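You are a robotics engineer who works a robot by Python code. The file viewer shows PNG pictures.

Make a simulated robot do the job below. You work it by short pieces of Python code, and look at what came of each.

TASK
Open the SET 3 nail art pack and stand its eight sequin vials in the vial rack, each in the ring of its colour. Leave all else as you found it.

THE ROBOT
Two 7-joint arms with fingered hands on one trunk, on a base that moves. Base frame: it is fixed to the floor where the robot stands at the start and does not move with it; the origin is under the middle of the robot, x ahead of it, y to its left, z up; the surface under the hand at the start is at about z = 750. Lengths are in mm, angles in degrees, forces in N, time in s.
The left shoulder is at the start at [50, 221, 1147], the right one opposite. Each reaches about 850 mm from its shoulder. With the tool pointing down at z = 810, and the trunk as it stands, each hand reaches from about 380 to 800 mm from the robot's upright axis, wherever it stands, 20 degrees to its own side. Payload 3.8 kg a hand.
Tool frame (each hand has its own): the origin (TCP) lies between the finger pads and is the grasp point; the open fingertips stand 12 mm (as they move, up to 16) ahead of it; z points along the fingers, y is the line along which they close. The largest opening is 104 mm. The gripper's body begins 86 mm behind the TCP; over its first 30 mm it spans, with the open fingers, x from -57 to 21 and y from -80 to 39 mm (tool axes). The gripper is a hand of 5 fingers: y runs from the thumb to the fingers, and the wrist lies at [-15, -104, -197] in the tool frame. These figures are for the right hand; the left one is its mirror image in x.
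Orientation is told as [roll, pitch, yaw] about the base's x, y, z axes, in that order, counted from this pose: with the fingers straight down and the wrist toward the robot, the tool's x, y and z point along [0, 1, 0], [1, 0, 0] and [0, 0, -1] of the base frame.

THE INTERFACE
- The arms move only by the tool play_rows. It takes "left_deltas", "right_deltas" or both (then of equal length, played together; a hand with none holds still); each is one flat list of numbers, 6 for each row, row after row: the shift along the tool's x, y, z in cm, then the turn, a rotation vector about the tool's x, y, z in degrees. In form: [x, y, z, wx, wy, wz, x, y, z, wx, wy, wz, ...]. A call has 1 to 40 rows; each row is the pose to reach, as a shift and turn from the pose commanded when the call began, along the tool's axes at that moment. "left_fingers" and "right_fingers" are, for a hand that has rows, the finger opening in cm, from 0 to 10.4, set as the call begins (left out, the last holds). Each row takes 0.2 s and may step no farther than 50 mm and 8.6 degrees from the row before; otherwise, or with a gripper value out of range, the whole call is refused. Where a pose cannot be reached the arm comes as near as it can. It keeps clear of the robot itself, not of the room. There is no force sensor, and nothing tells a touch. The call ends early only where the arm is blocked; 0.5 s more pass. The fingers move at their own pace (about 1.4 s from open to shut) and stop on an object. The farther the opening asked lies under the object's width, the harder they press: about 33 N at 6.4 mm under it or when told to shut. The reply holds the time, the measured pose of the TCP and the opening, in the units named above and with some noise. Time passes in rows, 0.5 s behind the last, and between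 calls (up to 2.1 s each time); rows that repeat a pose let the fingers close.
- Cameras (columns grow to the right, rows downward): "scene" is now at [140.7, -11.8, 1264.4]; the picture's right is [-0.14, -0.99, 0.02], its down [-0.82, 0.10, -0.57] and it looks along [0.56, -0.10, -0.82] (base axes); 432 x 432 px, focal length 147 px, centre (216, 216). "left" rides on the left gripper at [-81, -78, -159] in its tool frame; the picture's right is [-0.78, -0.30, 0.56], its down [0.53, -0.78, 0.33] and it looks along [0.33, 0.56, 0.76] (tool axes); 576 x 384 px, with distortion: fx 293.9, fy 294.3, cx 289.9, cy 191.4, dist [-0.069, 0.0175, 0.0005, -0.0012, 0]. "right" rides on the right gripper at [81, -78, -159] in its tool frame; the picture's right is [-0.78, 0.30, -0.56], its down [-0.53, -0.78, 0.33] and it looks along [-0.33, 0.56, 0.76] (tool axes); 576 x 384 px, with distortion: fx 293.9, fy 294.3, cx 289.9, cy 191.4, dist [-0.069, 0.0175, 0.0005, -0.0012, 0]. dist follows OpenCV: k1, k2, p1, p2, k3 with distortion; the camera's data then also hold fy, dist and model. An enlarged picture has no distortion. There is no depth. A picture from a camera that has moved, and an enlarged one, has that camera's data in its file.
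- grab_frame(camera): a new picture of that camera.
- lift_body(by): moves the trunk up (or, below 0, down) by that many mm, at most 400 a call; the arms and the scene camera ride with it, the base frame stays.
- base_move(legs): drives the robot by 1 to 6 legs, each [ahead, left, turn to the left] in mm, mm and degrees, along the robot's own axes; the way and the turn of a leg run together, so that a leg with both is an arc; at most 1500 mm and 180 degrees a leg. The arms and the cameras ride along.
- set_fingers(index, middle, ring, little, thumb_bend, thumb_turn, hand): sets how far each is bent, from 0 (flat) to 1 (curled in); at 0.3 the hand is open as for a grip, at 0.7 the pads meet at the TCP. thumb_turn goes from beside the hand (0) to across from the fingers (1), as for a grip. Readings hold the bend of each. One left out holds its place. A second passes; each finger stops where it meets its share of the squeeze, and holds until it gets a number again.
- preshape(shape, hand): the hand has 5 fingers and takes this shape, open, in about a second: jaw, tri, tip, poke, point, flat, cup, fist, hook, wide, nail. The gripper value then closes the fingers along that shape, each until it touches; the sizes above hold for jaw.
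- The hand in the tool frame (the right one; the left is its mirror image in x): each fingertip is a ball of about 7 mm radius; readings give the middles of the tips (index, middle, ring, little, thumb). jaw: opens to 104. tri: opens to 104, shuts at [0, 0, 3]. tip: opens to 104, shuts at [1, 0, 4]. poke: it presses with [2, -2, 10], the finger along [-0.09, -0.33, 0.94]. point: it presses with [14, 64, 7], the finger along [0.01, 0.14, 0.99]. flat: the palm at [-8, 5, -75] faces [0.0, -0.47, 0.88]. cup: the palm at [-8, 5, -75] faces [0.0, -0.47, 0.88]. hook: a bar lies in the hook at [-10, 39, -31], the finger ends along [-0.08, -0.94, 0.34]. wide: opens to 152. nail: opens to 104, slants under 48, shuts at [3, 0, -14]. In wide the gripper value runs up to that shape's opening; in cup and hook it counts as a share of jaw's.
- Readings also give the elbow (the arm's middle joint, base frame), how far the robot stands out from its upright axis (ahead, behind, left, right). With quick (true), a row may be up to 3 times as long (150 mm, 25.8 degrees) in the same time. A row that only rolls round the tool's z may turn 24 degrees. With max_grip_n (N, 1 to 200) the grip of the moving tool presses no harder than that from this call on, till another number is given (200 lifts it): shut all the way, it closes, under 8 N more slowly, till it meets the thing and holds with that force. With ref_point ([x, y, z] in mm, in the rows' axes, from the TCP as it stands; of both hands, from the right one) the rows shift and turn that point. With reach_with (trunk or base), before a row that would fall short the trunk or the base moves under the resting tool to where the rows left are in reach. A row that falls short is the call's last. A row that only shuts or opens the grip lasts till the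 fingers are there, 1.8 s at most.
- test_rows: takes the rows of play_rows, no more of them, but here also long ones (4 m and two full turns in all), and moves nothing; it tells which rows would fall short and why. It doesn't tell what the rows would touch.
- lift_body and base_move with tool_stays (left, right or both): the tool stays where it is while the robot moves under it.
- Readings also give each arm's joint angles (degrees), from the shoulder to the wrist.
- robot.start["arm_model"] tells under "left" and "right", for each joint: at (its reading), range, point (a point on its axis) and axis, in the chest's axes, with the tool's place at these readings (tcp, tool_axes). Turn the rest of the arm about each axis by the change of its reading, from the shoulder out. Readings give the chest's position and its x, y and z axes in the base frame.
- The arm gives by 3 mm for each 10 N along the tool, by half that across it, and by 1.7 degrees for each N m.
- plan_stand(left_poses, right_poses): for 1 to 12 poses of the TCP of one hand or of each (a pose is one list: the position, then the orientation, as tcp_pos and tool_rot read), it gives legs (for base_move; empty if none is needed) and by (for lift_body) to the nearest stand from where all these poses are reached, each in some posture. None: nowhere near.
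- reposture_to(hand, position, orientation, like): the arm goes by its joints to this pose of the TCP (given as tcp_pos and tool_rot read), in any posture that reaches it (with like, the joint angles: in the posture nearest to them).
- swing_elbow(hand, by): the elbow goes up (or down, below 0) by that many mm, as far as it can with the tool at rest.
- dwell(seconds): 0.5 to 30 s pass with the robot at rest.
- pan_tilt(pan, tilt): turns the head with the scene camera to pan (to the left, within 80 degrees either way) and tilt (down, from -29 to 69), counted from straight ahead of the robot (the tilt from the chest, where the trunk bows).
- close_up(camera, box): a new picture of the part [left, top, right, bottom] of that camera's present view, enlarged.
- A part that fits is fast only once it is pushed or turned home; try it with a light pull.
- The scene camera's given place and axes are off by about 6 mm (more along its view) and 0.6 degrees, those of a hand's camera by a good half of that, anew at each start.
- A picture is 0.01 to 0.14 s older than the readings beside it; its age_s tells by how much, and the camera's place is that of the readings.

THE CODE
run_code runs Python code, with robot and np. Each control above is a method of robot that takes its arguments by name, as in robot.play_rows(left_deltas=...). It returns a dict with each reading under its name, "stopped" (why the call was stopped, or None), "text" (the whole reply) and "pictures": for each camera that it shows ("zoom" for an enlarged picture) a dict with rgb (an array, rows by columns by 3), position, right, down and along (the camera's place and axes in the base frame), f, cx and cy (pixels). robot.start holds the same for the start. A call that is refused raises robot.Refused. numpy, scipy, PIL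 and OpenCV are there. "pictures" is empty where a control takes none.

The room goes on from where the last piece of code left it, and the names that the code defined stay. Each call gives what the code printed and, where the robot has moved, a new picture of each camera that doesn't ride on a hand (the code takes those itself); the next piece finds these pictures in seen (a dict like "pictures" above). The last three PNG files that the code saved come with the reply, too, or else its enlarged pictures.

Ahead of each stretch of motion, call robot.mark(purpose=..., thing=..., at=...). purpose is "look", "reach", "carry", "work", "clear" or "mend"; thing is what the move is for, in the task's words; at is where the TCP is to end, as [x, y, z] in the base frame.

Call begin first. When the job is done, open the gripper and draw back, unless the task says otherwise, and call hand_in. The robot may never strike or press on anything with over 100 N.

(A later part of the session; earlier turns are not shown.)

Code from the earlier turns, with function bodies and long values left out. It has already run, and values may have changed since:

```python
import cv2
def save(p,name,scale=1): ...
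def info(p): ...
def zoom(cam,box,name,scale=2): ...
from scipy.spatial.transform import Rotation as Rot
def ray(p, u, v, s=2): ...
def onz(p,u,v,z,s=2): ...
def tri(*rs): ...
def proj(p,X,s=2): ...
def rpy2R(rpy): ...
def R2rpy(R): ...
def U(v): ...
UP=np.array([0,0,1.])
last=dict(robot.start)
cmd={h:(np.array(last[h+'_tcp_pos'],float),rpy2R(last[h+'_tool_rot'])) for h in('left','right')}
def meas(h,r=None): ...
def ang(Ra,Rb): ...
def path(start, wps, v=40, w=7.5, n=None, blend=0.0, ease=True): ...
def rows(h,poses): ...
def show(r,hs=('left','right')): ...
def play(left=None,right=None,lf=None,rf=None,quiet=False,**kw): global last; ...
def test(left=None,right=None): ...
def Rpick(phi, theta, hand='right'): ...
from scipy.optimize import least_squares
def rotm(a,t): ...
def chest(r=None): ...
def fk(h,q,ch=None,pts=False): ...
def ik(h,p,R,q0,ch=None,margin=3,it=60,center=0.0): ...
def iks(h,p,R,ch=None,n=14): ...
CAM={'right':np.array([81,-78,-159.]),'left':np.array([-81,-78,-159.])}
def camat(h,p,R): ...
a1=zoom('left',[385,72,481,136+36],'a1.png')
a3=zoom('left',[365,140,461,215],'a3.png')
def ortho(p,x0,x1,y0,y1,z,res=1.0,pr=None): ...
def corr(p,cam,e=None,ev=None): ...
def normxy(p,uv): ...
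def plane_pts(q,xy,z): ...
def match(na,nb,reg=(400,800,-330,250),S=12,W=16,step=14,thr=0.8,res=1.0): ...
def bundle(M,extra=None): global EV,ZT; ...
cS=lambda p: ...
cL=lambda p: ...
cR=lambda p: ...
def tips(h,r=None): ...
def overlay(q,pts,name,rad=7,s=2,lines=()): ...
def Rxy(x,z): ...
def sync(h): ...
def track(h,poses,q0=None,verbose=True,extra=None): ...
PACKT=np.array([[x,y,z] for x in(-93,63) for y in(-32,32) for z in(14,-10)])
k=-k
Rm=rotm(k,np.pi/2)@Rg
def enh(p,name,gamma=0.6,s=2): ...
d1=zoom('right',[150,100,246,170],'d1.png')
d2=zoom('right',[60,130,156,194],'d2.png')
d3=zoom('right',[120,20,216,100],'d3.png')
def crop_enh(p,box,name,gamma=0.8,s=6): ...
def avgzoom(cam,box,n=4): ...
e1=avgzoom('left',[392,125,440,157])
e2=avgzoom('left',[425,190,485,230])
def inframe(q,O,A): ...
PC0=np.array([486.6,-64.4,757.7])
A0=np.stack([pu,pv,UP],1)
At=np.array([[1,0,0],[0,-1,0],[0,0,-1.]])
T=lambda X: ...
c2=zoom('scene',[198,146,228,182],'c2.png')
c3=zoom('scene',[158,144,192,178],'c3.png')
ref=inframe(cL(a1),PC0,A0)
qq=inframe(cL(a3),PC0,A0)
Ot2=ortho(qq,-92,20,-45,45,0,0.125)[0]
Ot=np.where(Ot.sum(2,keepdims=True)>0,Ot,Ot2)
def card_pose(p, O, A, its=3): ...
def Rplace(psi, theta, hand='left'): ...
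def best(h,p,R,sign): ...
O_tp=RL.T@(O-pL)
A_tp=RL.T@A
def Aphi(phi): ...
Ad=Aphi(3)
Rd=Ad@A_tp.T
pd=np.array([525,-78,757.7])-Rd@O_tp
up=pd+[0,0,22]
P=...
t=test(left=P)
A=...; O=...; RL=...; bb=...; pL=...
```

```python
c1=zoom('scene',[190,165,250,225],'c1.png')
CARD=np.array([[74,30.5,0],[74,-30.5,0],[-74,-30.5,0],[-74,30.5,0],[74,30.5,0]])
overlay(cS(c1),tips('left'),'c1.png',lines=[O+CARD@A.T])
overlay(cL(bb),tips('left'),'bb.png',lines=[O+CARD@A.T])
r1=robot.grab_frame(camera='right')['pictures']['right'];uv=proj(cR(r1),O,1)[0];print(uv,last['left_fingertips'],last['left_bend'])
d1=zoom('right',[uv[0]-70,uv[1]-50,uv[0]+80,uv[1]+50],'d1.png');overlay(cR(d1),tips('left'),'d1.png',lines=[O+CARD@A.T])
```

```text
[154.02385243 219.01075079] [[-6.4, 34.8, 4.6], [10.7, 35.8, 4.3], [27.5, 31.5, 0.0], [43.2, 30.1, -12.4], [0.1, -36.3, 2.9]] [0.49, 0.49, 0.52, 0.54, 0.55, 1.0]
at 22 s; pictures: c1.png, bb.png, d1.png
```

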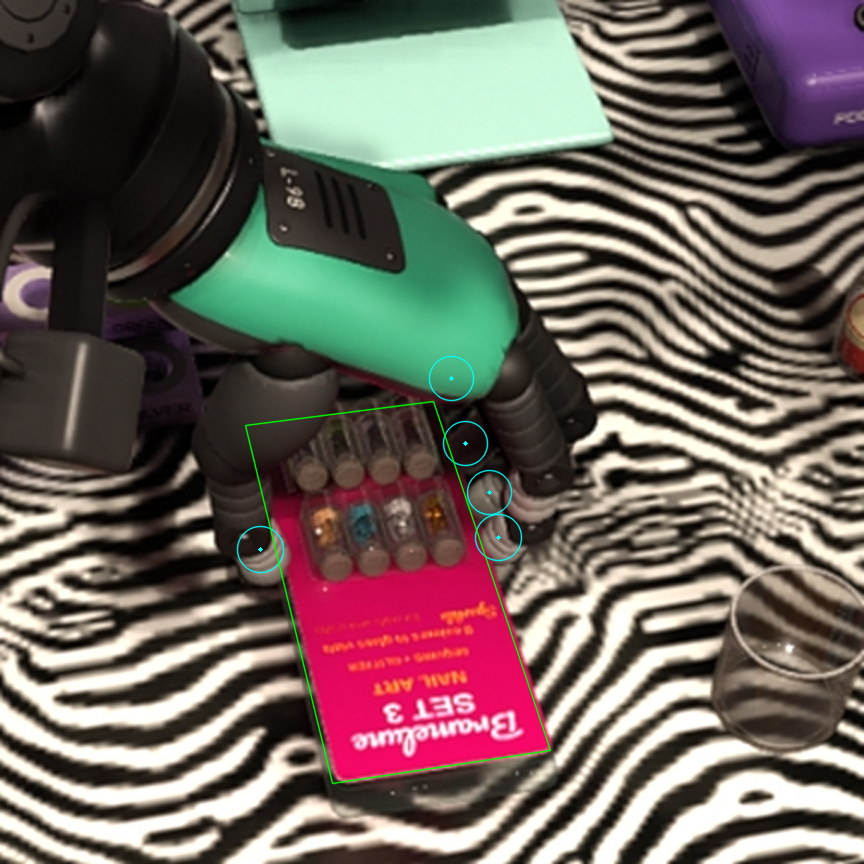

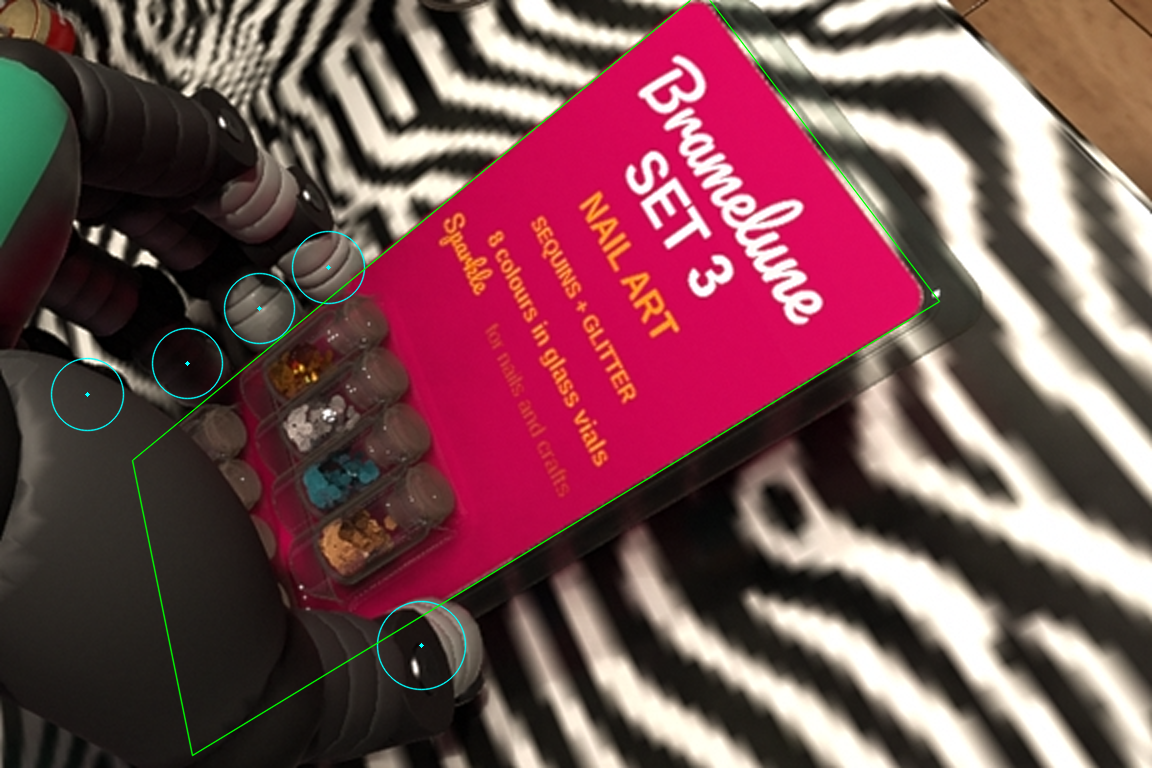

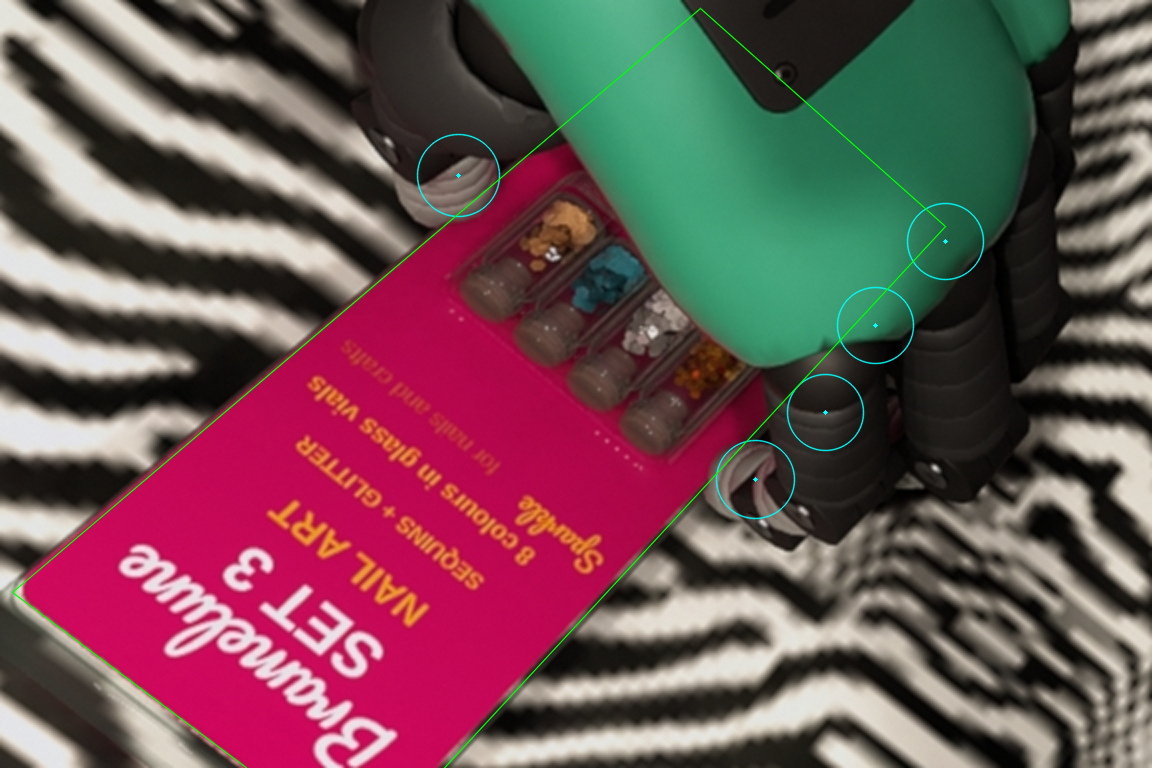

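```python
sync('left')
Rd2=Rpick(3,89,'left');pd=np.array([539.5,-80.5,761.5])
r=play(left=path(cmd['left'],[(pd,Rd2)],n=4))
robot.mark(purpose='reach',thing='clear cover of the SET 3 pack',at=[543,-80,771])
r=play(left=[(pd,Rd2)]*2,lf=70);print(r['left_fingertips'])
bb=zoom('left',[230,130,470,330],'bb.png')
O,A=card_pose(cL(bb),np.array([524,-80.4,757.7]),Aphi(3));print(O.round(1),A.round(3))
c1=zoom('scene',[200,175,240,215],'c1.png')
```

```text
t 23.2 stopped None
left [537.5, -79.6, 766.5] [1.3, 0.2, -87.0] gap 50.9 q [51.2, -0.2, -39.7, 62.0, 54.9, -73.8, -55.0] err [-2.   0.9  5. ] 0.4
t 24.7 stopped None
left [538.3, -78.4, 763.2] [0.7, 0.4, -86.9] gap 70.0 q [51.3, -0.3, -39.7, 61.4, 54.8, -73.9, -55.1] err [-1.2  2.1  1.7] 0.5
[[-6.3, 41.9, 3.8], [10.5, 41.7, 3.8], [28.9, 43.4, 0.4], [42.0, 42.7, -12.5], [-0.3, -44.1, 3.1]]
n 20 rms 0.0
[522.9 -79.3 759.1] [[ 0.997 -0.077 -0.001]
 [ 0.077  0.997 -0.003]
 [ 0.002  0.003  1.   ]]
at 25 s; pictures: scene, bb.png, c1.png
```

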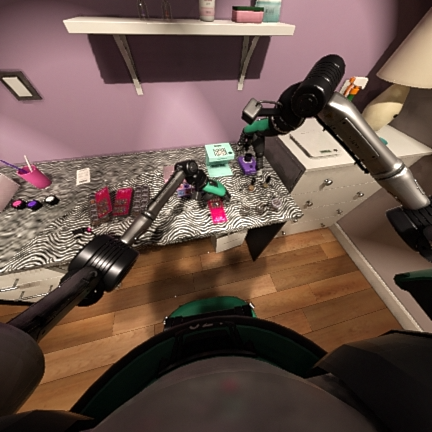

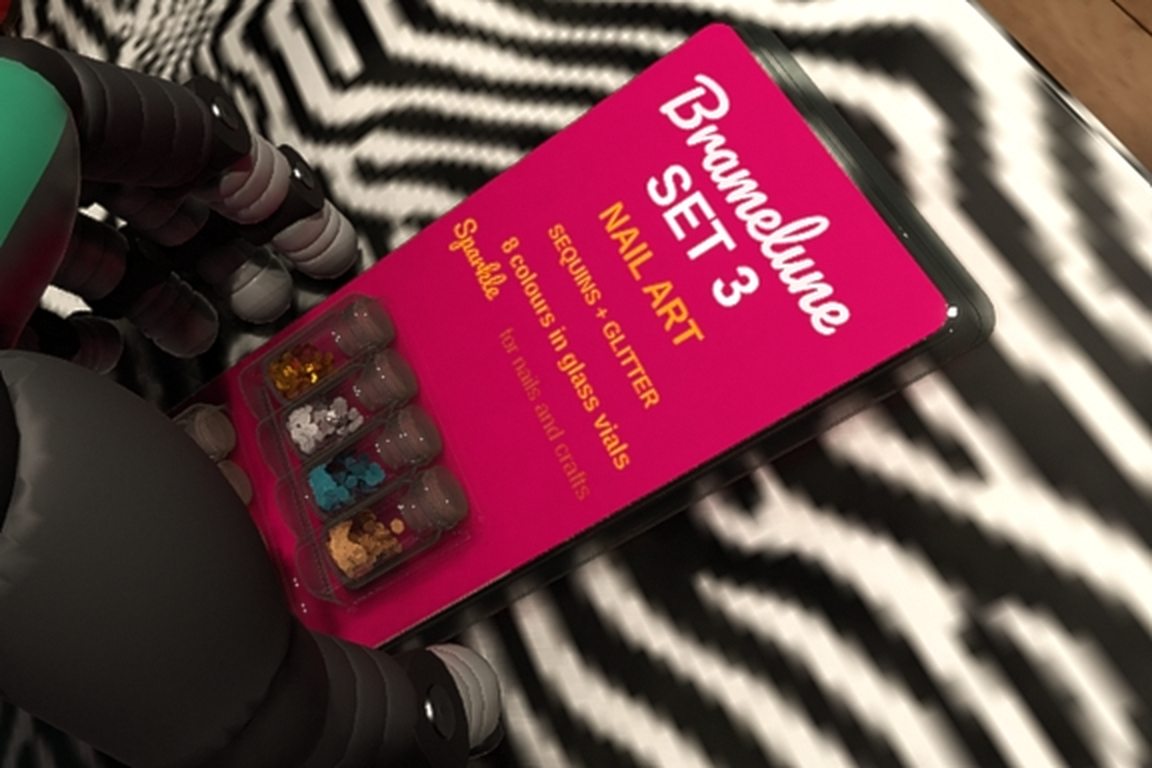

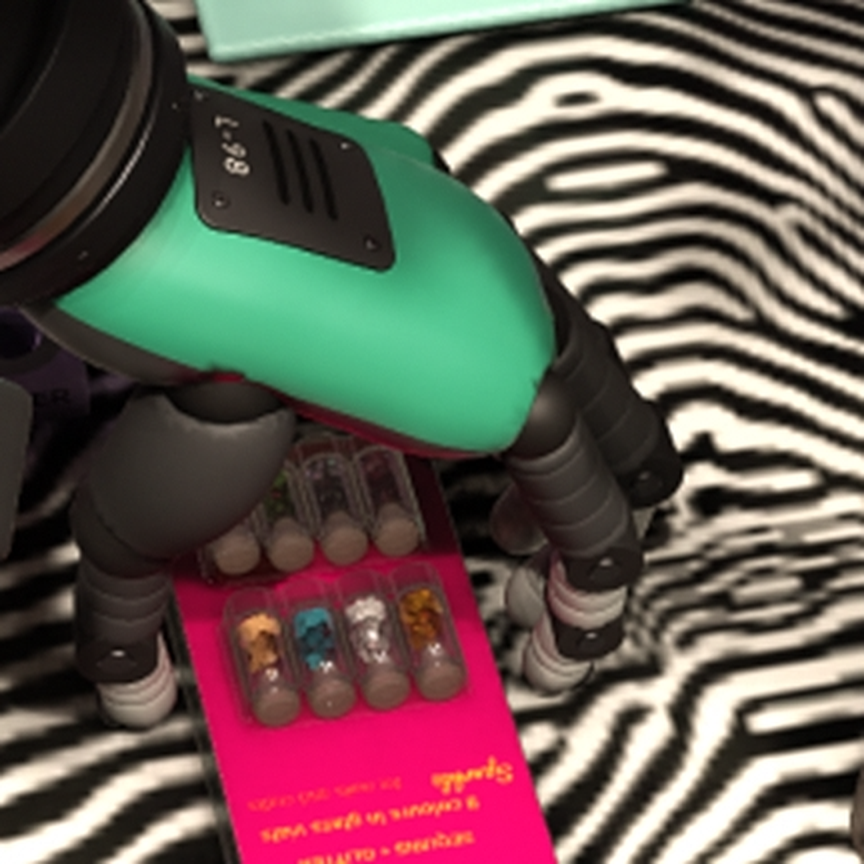

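```python
PO,PA=O.copy(),Aphi(4.4)
Rb=Rpick(4.4,90,'left');pb=PO+PA@np.array([14.5,0,0]);pb[2]=773.3
r=play(left=[(pb+[0,0,-4],Rb),(pb,Rb)])
e=meas('left')[0]-pb;cmd['left']=(cmd['left'][0]+e,meas('left')[1])
r=play(left=[(pb,Rb)]*4,lf=30,max_grip_n=18);print(r['left_fingertips'],r['left_bend'])
bb=zoom('left',[230,130,470,330],'bb.png')
O,A=card_pose(cL(bb),PO,PA);print(O.round(1),A.round(3))
c1=zoom('scene',[200,175,240,215],'c1.png')
```

```text
t 25.4 stopped None
left [535.5, -75.5, 774.3] [-0.1, 0.2, -85.5] gap 69.9 q [51.0, 0.6, -39.1, 64.3, 54.9, -75.5, -52.3] err [-1.8  2.7  1. ] 0.2
t 26.7 stopped None
left [537.1, -78.0, 774.7] [-0.1, 0.1, -85.5] gap 43.7 q [51.3, 0.0, -39.2, 63.3, 54.7, -75.1, -52.5] err [-0.2  0.2  1.4] 0.2
[[-5.7, 28.2, 4.5], [11.0, 30.5, 4.3], [28.2, 26.2, 1.3], [42.7, 24.9, -12.1], [-0.7, -30.6, 2.5]] [0.54, 0.52, 0.56, 0.58, 0.55, 1.0]
n 20 rms 0.0
[522.2 -79.7 759.4] [[ 0.994 -0.11   0.009]
 [ 0.11   0.994 -0.016]
 [-0.007  0.017  1.   ]]
at 27 s; pictures: scene, bb.png, c1.png
```

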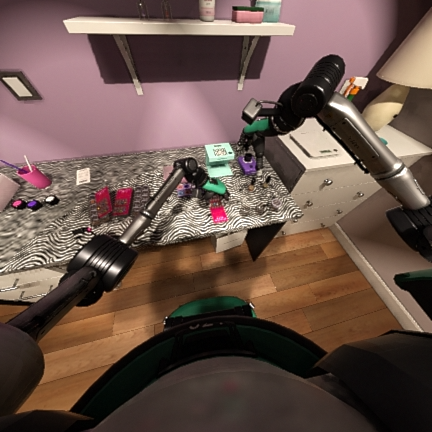

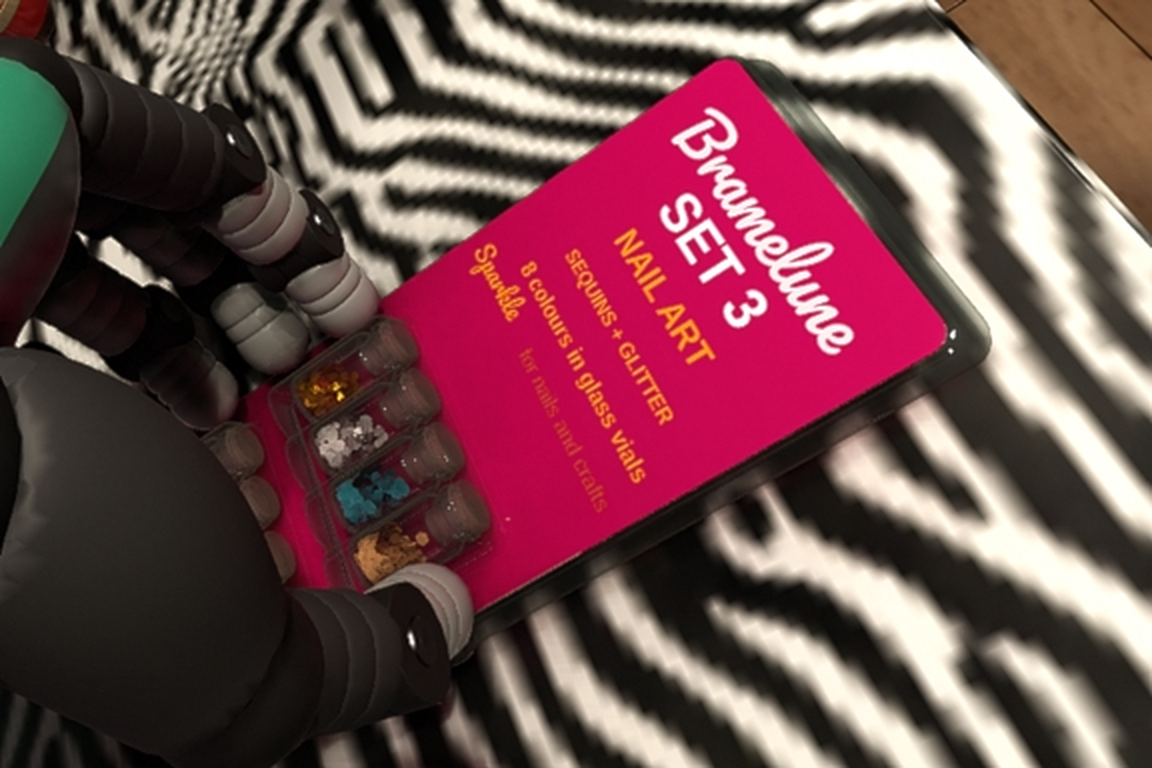

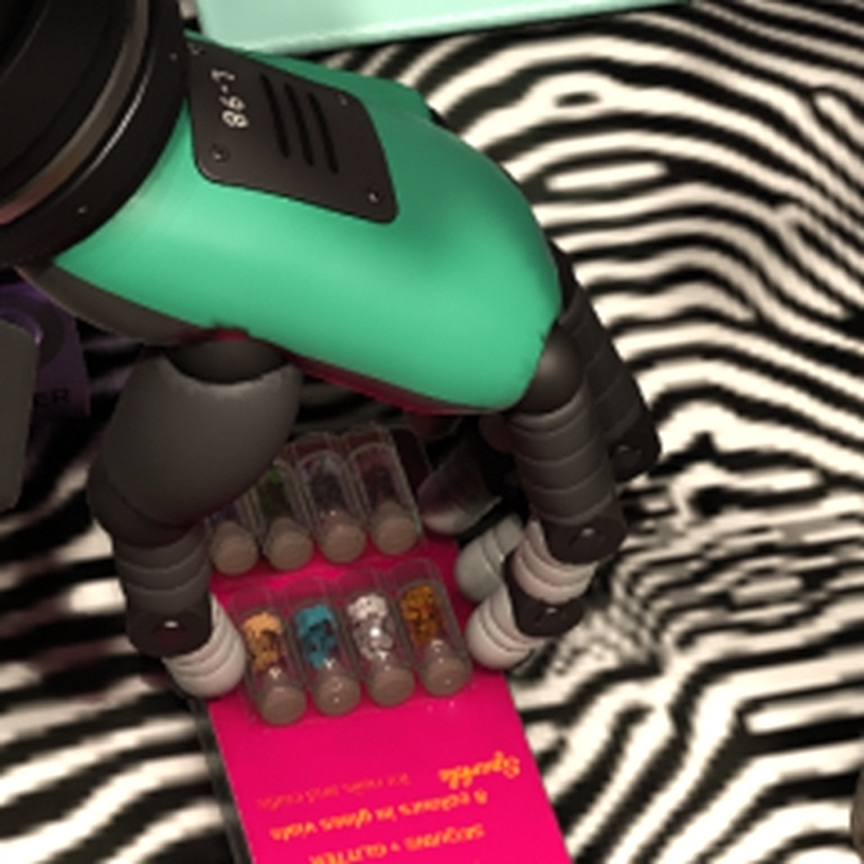

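```python
robot.mark(purpose='work',thing='clear cover of the SET 3 pack',at=(pb+[0,0,8]).round().tolist())
r=play(left=[(pb+[0,0,4],Rb),(pb+[0,0,8.5],Rb)]);print(r['left_fingertips'],r['left_bend'])
bb=zoom('left',[230,130,470,330],'bb.png')
O,A=card_pose(cL(bb),O,A);print(O.round(1),A.round(3))
b3=zoom('left',[330,190,470,330],'b3.png');enh(b3,'b3.png',0.6)
c1=zoom('scene',[200,185,240,225],'c1.png')
```

```text
t 27.5 stopped None
left [536.7, -78.5, 782.6] [-0.1, 0.2, -85.5] gap 42.4 q [51.7, 0.3, -39.0, 64.3, 54.9, -76.1, -51.7] err [-0.6 -0.3  0.8] 0.2
[[-5.7, 28.2, 4.5], [11.0, 30.5, 4.3], [28.7, 24.8, 0.0], [42.9, 24.1, -12.1], [-0.7, -30.6, 2.5]] [0.54, 0.52, 0.57, 0.59, 0.55, 1.0]
n 20 rms 0.0
[522.9 -78.9 766.8] [[ 0.993 -0.117  0.02 ]
 [ 0.117  0.993 -0.016]
 [-0.018  0.018  1.   ]]
at 28 s; pictures: scene, bb.png, b3.png, c1.png
```

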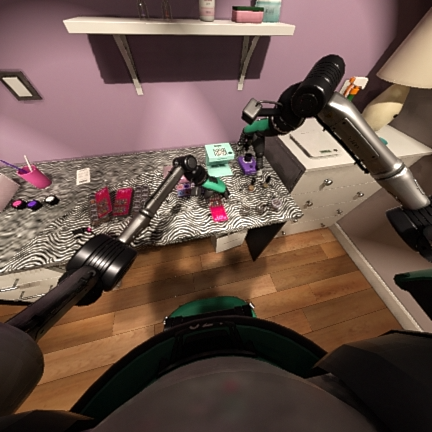

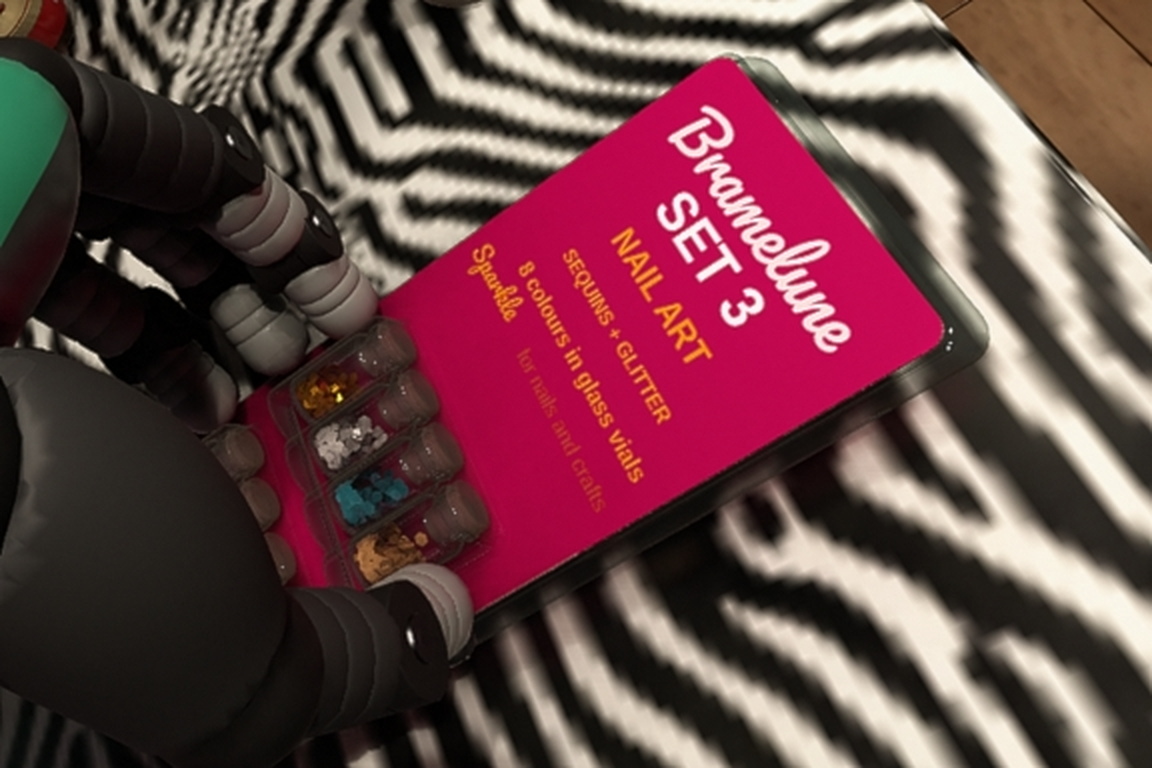

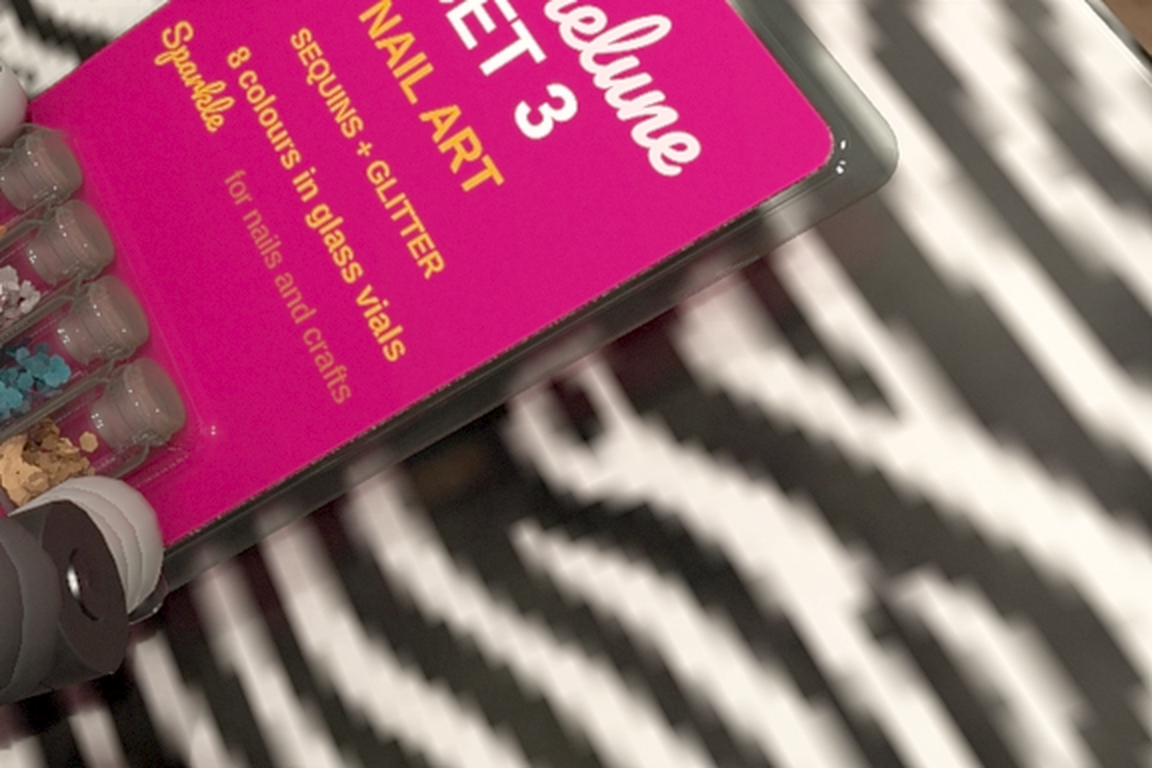

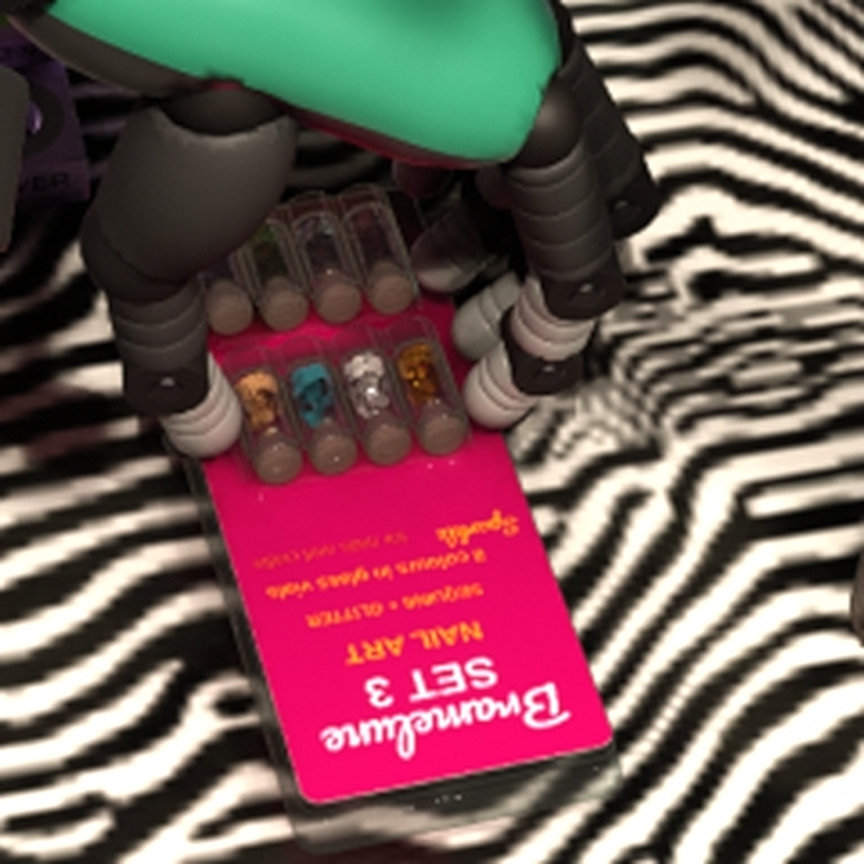

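```python
PO,PA=O.copy(),A.copy();phi=np.degrees(np.arctan2(A[1,0],A[0,0]));print(phi)
Rh=Rpick(phi,50);ph=PO+PA@np.array([-45,0,-6.])
for o in iks('right',ph,Rh): print(o)
q0=np.array(last['right_joint angles'])
pre=np.array([425,-135,860.])
for like in([40,45,-54,95,-97,33,83],[28,36,-36,95,74,-44,-101]):
    q,e,a,J=ik('right',pre,Rh,like);print(q.round(),e,a)
    for t in np.linspace(0,1,9):
        Pp,RR,J,_=fk('right',q0+(q-q0)*t,pts=True);print('  ',Pp.round(),'cam',(Pp+RR@CAM['right']).round(),'wr',J[5].round(),'elb',J[3].round())
print(fk('left',last['left_joint angles'],pts=True)[2].round(),meas('left')[0]+meas('left')[1]@CAM['left'])
```

```text
6.740175793167714
(32, array([  30.,   50.,  -50.,  112., -121.,   35.,  112.]), array([ 144., -431.,  964.]), array([ 376., -201.,  922.]))
(32, array([ 10.,  30., -23., 112.,  54., -53., -86.]), array([  88., -358.,  890.]), array([ 376., -201.,  922.]))
(32, array([ 40.,  54., -63., 112.,  58., -29., -61.]), array([ 164., -443.,  992.]), array([ 376., -201.,  922.]))
(28, array([  88.,   54., -119.,  112.,   21.,  -11.,   -2.]), array([ 239., -442., 1100.]), array([ 376., -201.,  922.]))
[  33.   75.  -48.  133. -111.   32.  121.] 0.002063925037383484 0.00026771992948379427
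   [ 504. -165. 1002.] cam [ 408. -106. 1161.] wr [ 407. -206. 1199.] elb [ 225. -436. 1048.]
   [ 502. -137.  987.] cam [ 444. -113. 1171.] wr [ 403. -212. 1173.] elb [ 210. -446. 1044.]
   [ 505. -118.  980.] cam [ 475. -149. 1170.] wr [ 397. -218. 1148.] elb [ 194. -455. 1042.]
   [ 510. -111.  973.] cam [ 491. -202. 1145.] wr [ 389. -224. 1123.] elb [ 178. -464. 1042.]
   [ 512. -115.  962.] cam [ 483. -254. 1095.] wr [ 379. -230. 1100.] elb [ 163. -472. 1044.]
   [ 507. -126.  942.] cam [ 448. -288. 1032.] wr [ 367. -236. 1078.] elb [ 148. -480. 1047.]
   [ 490. -137.  914.] cam [ 391. -294.  973.] wr [ 354. -241. 1057.] elb [ 134. -487. 1053.]
   [ 462. -141.  884.] cam [ 327. -272.  935.] wr [ 339. -247. 1038.] elb [ 121. -493. 1060.]
   [ 425. -135.  860.] cam [ 271. -232.  930.] wr [ 323. -252. 1021.] elb [ 109. -498. 1068.]
[  9.  63. -21. 133.  68. -44. -67.] 0.002433263998674974 0.00022024852866295026
   [ 504. -165. 1002.] cam [ 408. -106. 1161.] wr [ 407. -206. 1199.] elb [ 225. -436. 1048.]
   [ 443.  -71. 1005.] cam [ 391. -109. 1188.] wr [ 403. -214. 1172.] elb [ 209. -441. 1034.]
   [ 393.  -13. 1064.] cam [ 403. -138. 1213.] wr [ 397. -221. 1146.] elb [ 191. -447. 1022.]
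   [ 388.   -6. 1143.] cam [ 436. -184. 1205.] wr [ 388. -228. 1121.] elb [ 173. -452. 1012.]
   [ 435.  -39. 1191.] cam [ 469. -227. 1153.] wr [ 378. -234. 1097.] elb [ 154. -457. 1006.]
   [ 502.  -90. 1171.] cam [ 472. -253. 1069.] wr [ 366. -240. 1076.] elb [ 135. -462. 1002.]
   [ 544. -131. 1081.] cam [ 431. -257.  984.] wr [ 353. -245. 1056.] elb [ 116. -467. 1000.]
   [ 520. -145.  959.] cam [ 355. -245.  932.] wr [ 338. -249. 1037.] elb [  99. -472. 1001.]
   [ 425. -135.  860.] cam [ 271. -232.  930.] wr [ 323. -252. 1021.] elb [  82. -476. 1004.]
[[  51.  151. 1147.]
 [  51.  221. 1147.]
 [ 111.  221. 1084.]
 [ 269.  203.  952.]
 [ 365.  152.  943.]
 [ 545.   26.  980.]
 [ 547.   -6.  936.]] [450.15028304  -7.62811958 942.0124307 ]
at 28 s; pictures: none, as the robot has not moved
```

```python
sync('right')
pre=np.array([440,-105,815.])
q1,e,a,J=ik('right',pre,Rh,[35,55,-52,118,-118,34,112]);print(q1.round(),e,a)
W=[fk('right',q0+(q1-q0)*t) for t in np.linspace(0,1,9)[1:]]
pp=[(500,-165,990),(495,-160,980),(485,-155,965),(475,-150,945),(462,-142,920),(450,-132,890),(442,-120,855),pre]
W=[(np.array(p,float),w[1]) for p,w in zip(pp,W)];W[-1]=(pre,Rh)
P=path(cmd['right'],W,v=35,w=7.6,blend=1);print(len(P));t=test(right=P)
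qs=track('right',P[::3])
```

```text
[  30.   63.  -49.  126. -121.   34.  121.] 3.0293416941782406e-05 6.040554390018319e-06
38
right hand would fall short: row 25, 26, 27, 28, 29, 30, 31, 32, 33, 34, 35, 36 (row 25: joint 3, 7 at its end (1 is at the shoulder); short by 1.0 mm and 81.0 degrees; another posture of the arm reaches the last pose; with reach_with the robot looks for a place from which the rows are in reach)
right fingertips at the last pose, as now bent (base frame): [[430.0, -48.0, 809.0], [444.0, -45.0, 820.0], [454.0, -44.0, 834.0], [454.0, -46.0, 858.0], [448.0, -164.0, 814.0]]
[ 504. -165. 1000.] q [  70.   56.  -50.  120. -119.   83. -137.] e 0.0 0.0 elb [ 219. -452. 1080.] wr [ 408. -209. 1197.] cam [ 412. -108. 1162.] 
[ 501. -165.  993.] q [  69.   62.  -51.  122. -116.   76. -118.] e 0.0 0.0 elb [ 197. -469. 1087.] wr [ 404. -232. 1183.] cam [ 435. -130. 1172.] 
[ 498. -163.  986.] q [  66.   67.  -51.  123. -113.   70.  -97.] e 0.0 0.0 elb [ 175. -481. 1091.] wr [ 397. -249. 1166.] cam [ 455. -160. 1176.] 
[ 494. -160.  979.] q [  62.   71.  -51.  126. -111.   64.  -76.] e 0.0 0.0 elb [ 155. -491. 1094.] wr [ 385. -261. 1146.] cam [ 467. -196. 1168.] 
[ 487. -156.  969.] q [  57.   75.  -51.  129. -111.   58.  -54.] e 0.0 0.0 elb [ 137. -498. 1097.] wr [ 370. -267. 1124.] cam [ 469. -233. 1147.] 
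[ 481. -153.  957.] q [  53.   78.  -51.  131. -112.   52.  -31.] e 0.0 0.0 elb [ 124. -502. 1100.] wr [ 355. -267. 1102.] cam [ 461. -266. 1114.] 
[ 474. -149.  943.] q [  49.   79.  -52.  134. -114.   48.   -7.] e 0.0 0.0 elb [ 116. -504. 1099.] wr [ 340. -263. 1082.] cam [ 443. -291. 1073.] 
[ 465. -144.  927.] q [  45.   78.  -52.  136. -117.   44.   17.] e 0.0 0.0 elb [ 114. -503. 1093.] wr [ 327. -254. 1064.] cam [ 416. -302. 1029.] 
[ 457. -138.  909.] q [  41.   77.  -52.  137. -121.   42.   41.] e 0.0 0.0 elb [ 115. -501. 1082.] wr [ 318. -244. 1048.] cam [ 383. -301.  986.] 
[ 450. -132.  889.] q [  37.   74.  -50.  136. -124.   41.   64.] e 0.0 0.0 elb [ 116. -496. 1066.] wr [ 314. -235. 1033.] cam [ 349. -287.  948.] 
[ 445. -124.  866.] q [  32.   70.  -48.  135. -124.   40.   84.] e 0.0 0.0 elb [ 118. -489. 1045.] wr [ 317. -227. 1018.] cam [ 320. -264.  918.] 
[ 441. -115.  843.] q [  27.   65.  -45.  131. -124.   39.  101.] e 0.0 0.0 elb [ 117. -478. 1021.] wr [ 325. -223. 1000.] cam [ 298. -235.  898.] 
[ 440. -106.  818.] q [  22.   59.  -40.  127. -121.   39.  115.] e 0.0 0.0 elb [ 113. -463.  993.] wr [ 336. -222.  979.] cam [ 287. -206.  886.]
at 28 s; pictures: scene
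```

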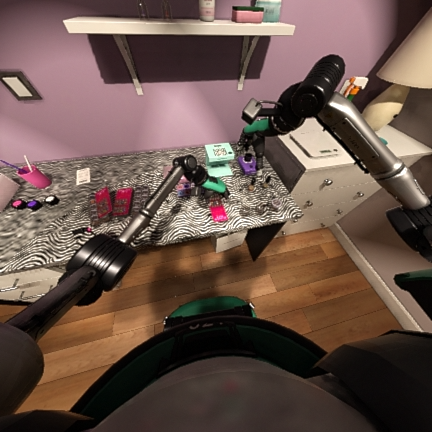

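```python
HB=[((6,50,3),9),((-11,50,4),9),((-28,50,0),9),((-43,48,-19),9),((0,-50,2),10),((8,55,-35),12),((-12,60,-40),12),((-45,52,-45),12),((0,-55,-35),14),((3,-50,-65),22),((5,22,-78),20),((-20,22,-80),20),((-42,15,-80),18),((0,-10,-100),25),((-35,-10,-100),25),((-15,-45,-125),40),((-15,-71,-153),42),((-15,-104,-197),50),((85,-85,-168),32),((45,-80,-160),18)]
def balls(h,p,R):
    c=np.array([b[0] for b in HB],float)
    if h=='left': c[:,0]*=-1
    return p+c@R.T,np.array([b[1] for b in HB],float)
def hclear(pl,pr):
    a,ra=balls('left',*pl);b,rb=balls('right',*pr)
    D=np.linalg.norm(a[:,None]-b[None],axis=2)-ra[:,None]-rb[None];i,j=np.unravel_index(D.argmin(),D.shape);return int(D.min()),int(i),int(j)
pp=[(498,-168,992),(492,-168,982),(483,-168,968),(473,-167,950),(462,-163,925),(450,-150,893),(442,-128,856),pre]
W=[(np.array(p,float),w[1]) for p,w in zip(pp,W)]
P=path(cmd['right'],W,v=35,w=7.6,blend=1)
print([hclear(meas('left'),x)[0] for x in P]);print(hclear(meas('left'),(ph,Rh)))
t=test(right=P[:20])
```

```text
[97, 99, 102, 105, 107, 109, 110, 108, 104, 101, 97, 94, 90, 87, 84, 81, 78, 76, 74, 73, 72, 71, 71, 71, 71, 72, 73, 74, 74, 70, 65, 58, 52, 47, 44, 43, 44, 45]
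(20, 8, 3)
every row is in reach
right fingertips at the last pose, as now bent (base frame): [[476.0, -183.0, 887.0], [464.0, -172.0, 883.0], [448.0, -165.0, 881.0], [424.0, -170.0, 884.0], [470.0, -150.0, 999.0]]
at 28 s; pictures: scene
```

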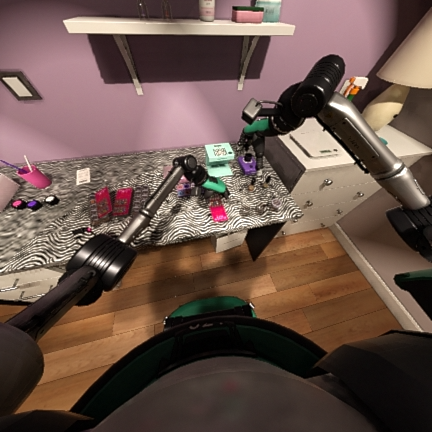

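```python
robot.mark(purpose='reach',thing='tray of the SET 3 pack',at=ph.round().tolist())
last=robot.preshape(shape='tip',hand='right');print(last['right_fingertips'],last['right_bend'])
r=play(right=P[:20],rf=84)
t=test(right=P[20:])
if 'every row is in reach' in t['text']:
    r=play(right=P[20:]);print(r['right_fingertips'],r['right_bend'])
r2=robot.grab_frame(camera='right')['pictures']['right'];overlay(cR(r2),tips('right'),'r2.png')
l3=robot.grab_frame(camera='left')['pictures']['left'];overlay(cL(l3),tips('right'),'l3.png')
```

```text
[[1.3, 57.4, 3.3], [-8.5, -3.0, -46.3], [-24.7, -7.3, -52.1], [-36.2, -9.0, -57.5], [-0.2, -59.2, 1.8]] [0.31, 0.92, 0.93, 0.93, 0.3, 0.97]
t 32.9 stopped None
right [469.9, -166.2, 942.3] [39.6, 75.3, -88.7] gap 83.0 q [6.9, 45.2, -0.4, 134.1, -121.1, 76.1, -20.9] err [ 0.2 -0.4 -0.3] 0.6
every row is in reach
right fingertips at the last pose, as now bent (base frame): [[437.0, -56.0, 812.0], [417.0, -112.0, 857.0], [425.0, -114.0, 873.0], [429.0, -115.0, 886.0], [448.0, -155.0, 813.0]]
t 37.0 stopped None
right [440.7, -106.7, 815.7] [-40.0, -0.3, 96.8] gap 83.0 q [-0.9, 11.9, -4.1, 126.3, -132.2, 76.1, 84.8] err [ 0.7 -1.7  0.7] 0.3
[[-0.5, 48.5, 3.5], [-9.4, -3.7, -46.9], [-25.2, -6.7, -54.8], [-36.2, -8.3, -62.7], [-0.1, -50.5, 3.5]] [0.37, 0.93, 0.95, 0.96, 0.39, 0.98]
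at 37 s; pictures: scene, r2.png, l3.png
```

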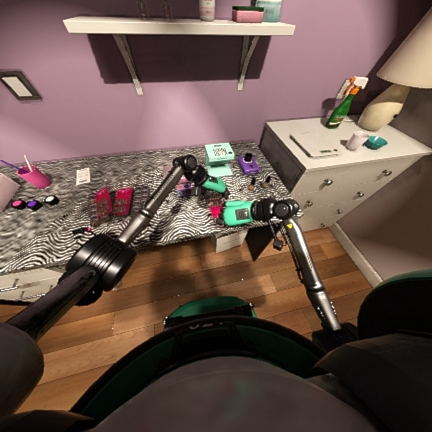

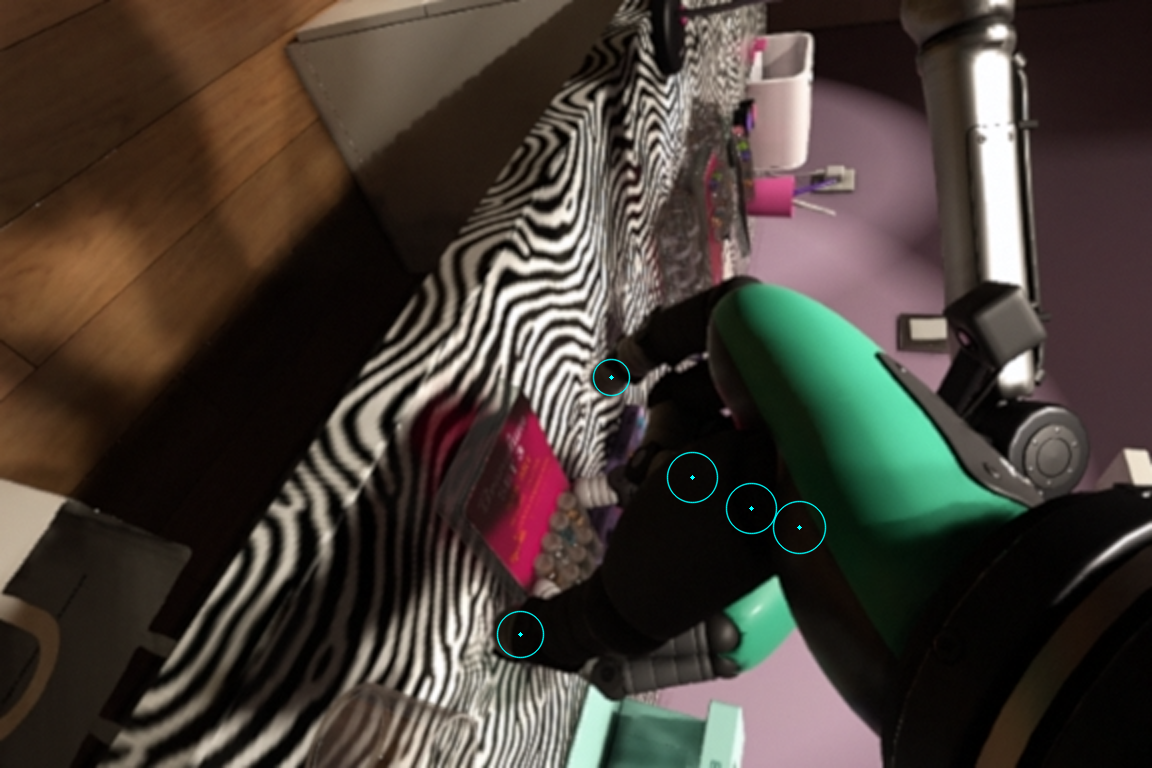

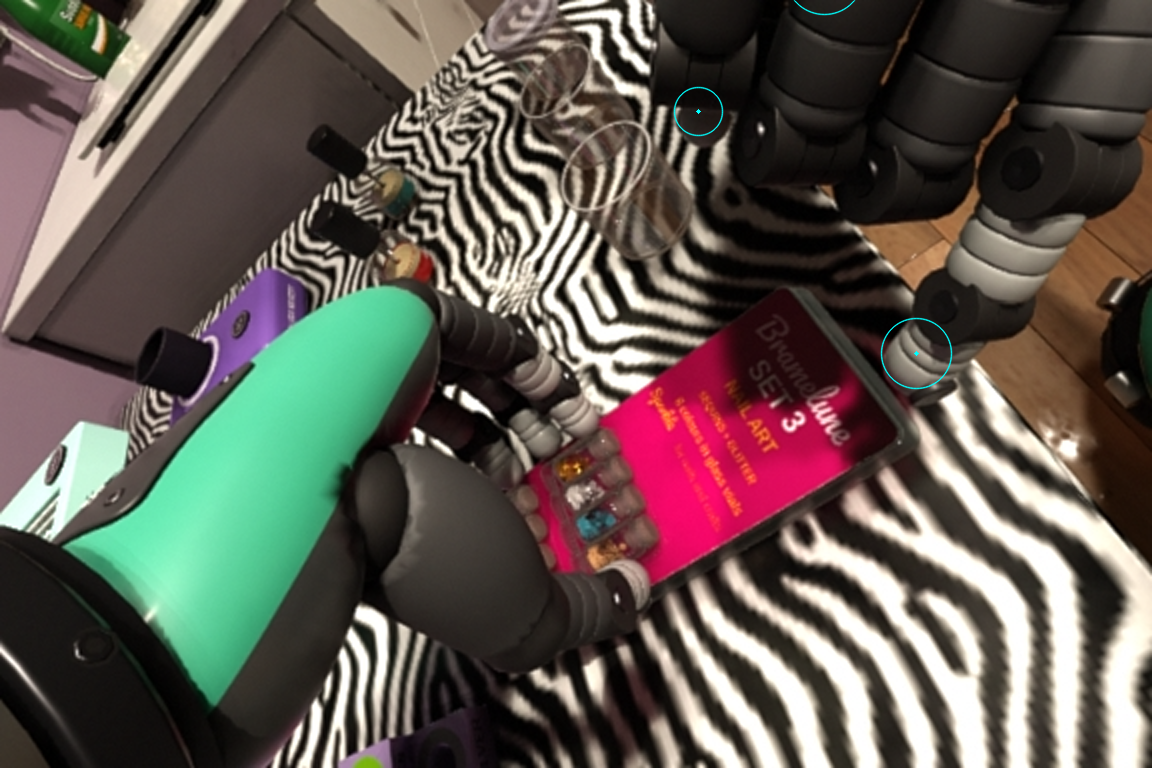

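```python
d1=zoom('right',[205,225,301,305],'d1.png');enh(d1,'d1.png',0.6)
d2=zoom('right',[210,185,290,255],'d2.png');enh(d2,'d2.png',0.6)
print(last['right_elbow'])
```

```text
[36.1, -276.5, 860.5]
at 37 s; pictures: d1.png, d2.png
```

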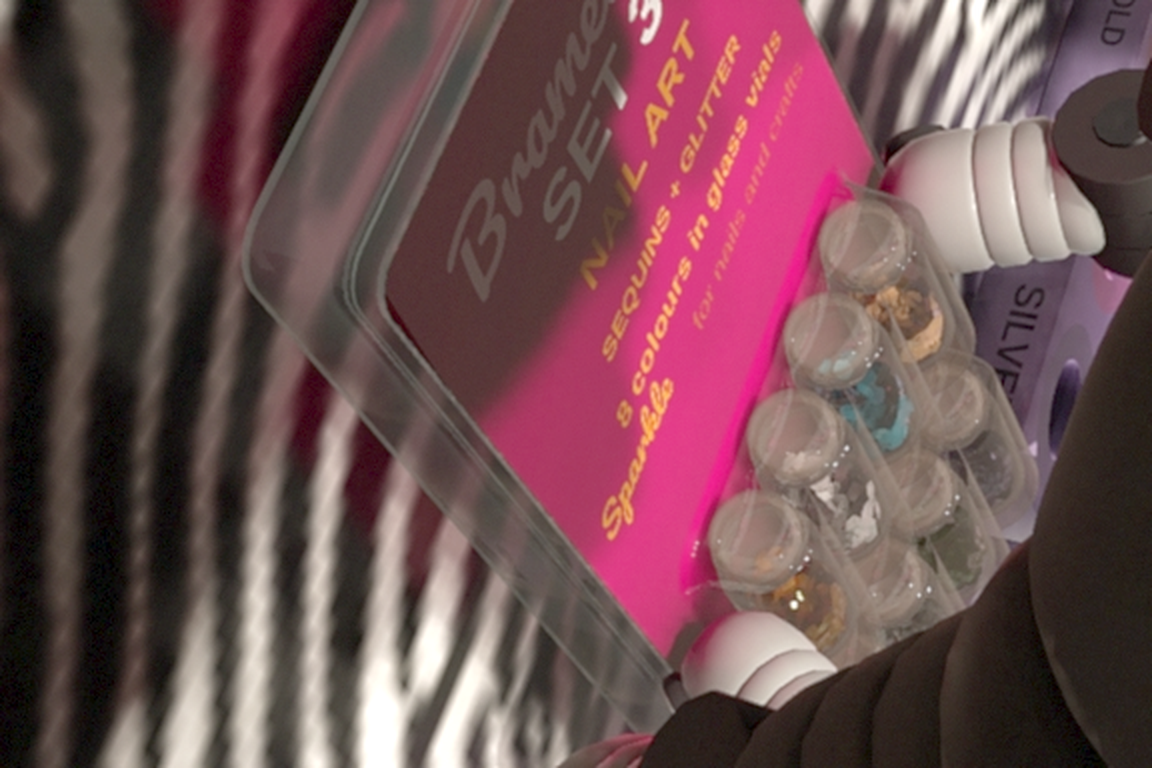

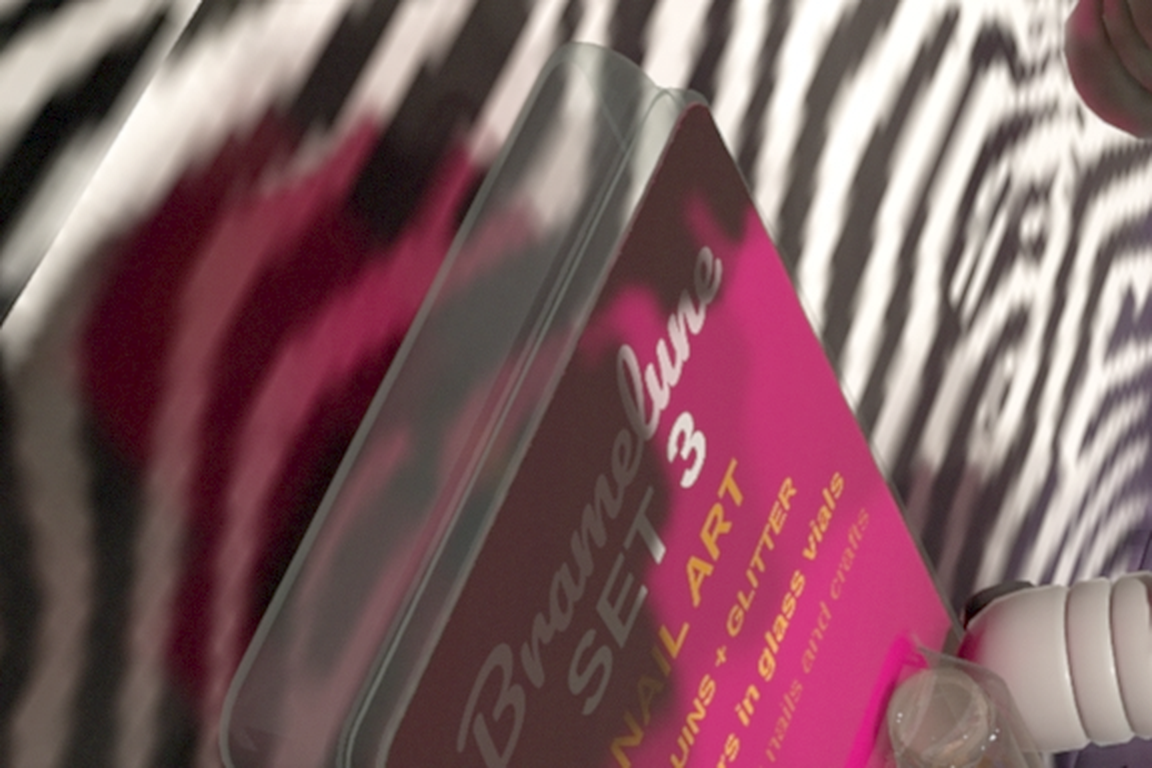

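```python
dd=zoom('right',[205,185,310,305],'d1.png')
try:
    Or,Ar=card_pose(cR(dd),PO,PA);print(Or.round(1),Ar.round(3),PO.round(1))
except Exception as ex: print(ex)
overlay(cR(dd),tips('left'),'d1.png',lines=[PO+CARD@PA.T])
Rh=Rpick(phi,46);ENDB=np.array([0,0,5.8])
ph=PO+PA@np.array([-31,0,-6.])-Rh@ENDB;print(ph)
sync('right')
P=path(cmd['right'],[(ph-Rh[:,2]*25+[0,0,8],Rh),(ph,Rh)],v=20,blend=1);t=test(right=P);print(hclear(meas('left'),(ph,Rh)))
track('right',P[-1:])
```

```text
n 3 rms 0.2
[528.2 -45.8 760.9] [[ 0.856 -0.491  0.16 ]
 [ 0.516  0.829 -0.215]
 [-0.027  0.266  0.964]] [522.9 -78.9 766.8]
[488.03718099 -82.90218709 765.52693972]
every row is in reach
right fingertips at the last pose, as now bent (base frame): [[484.0, -32.0, 762.0], [462.0, -88.0, 805.0], [468.0, -91.0, 822.0], [471.0, -91.0, 835.0], [495.0, -131.0, 763.0]]
(11, 8, 3)
[488. -83. 766.] q [   5.   16.  -13.  112. -131.   60.   81.] e 0.0 0.0 elb [  64. -297.  864.] wr [ 375. -201.  918.] cam [ 330. -180.  824.]
at 37 s; pictures: scene, d1.png
```

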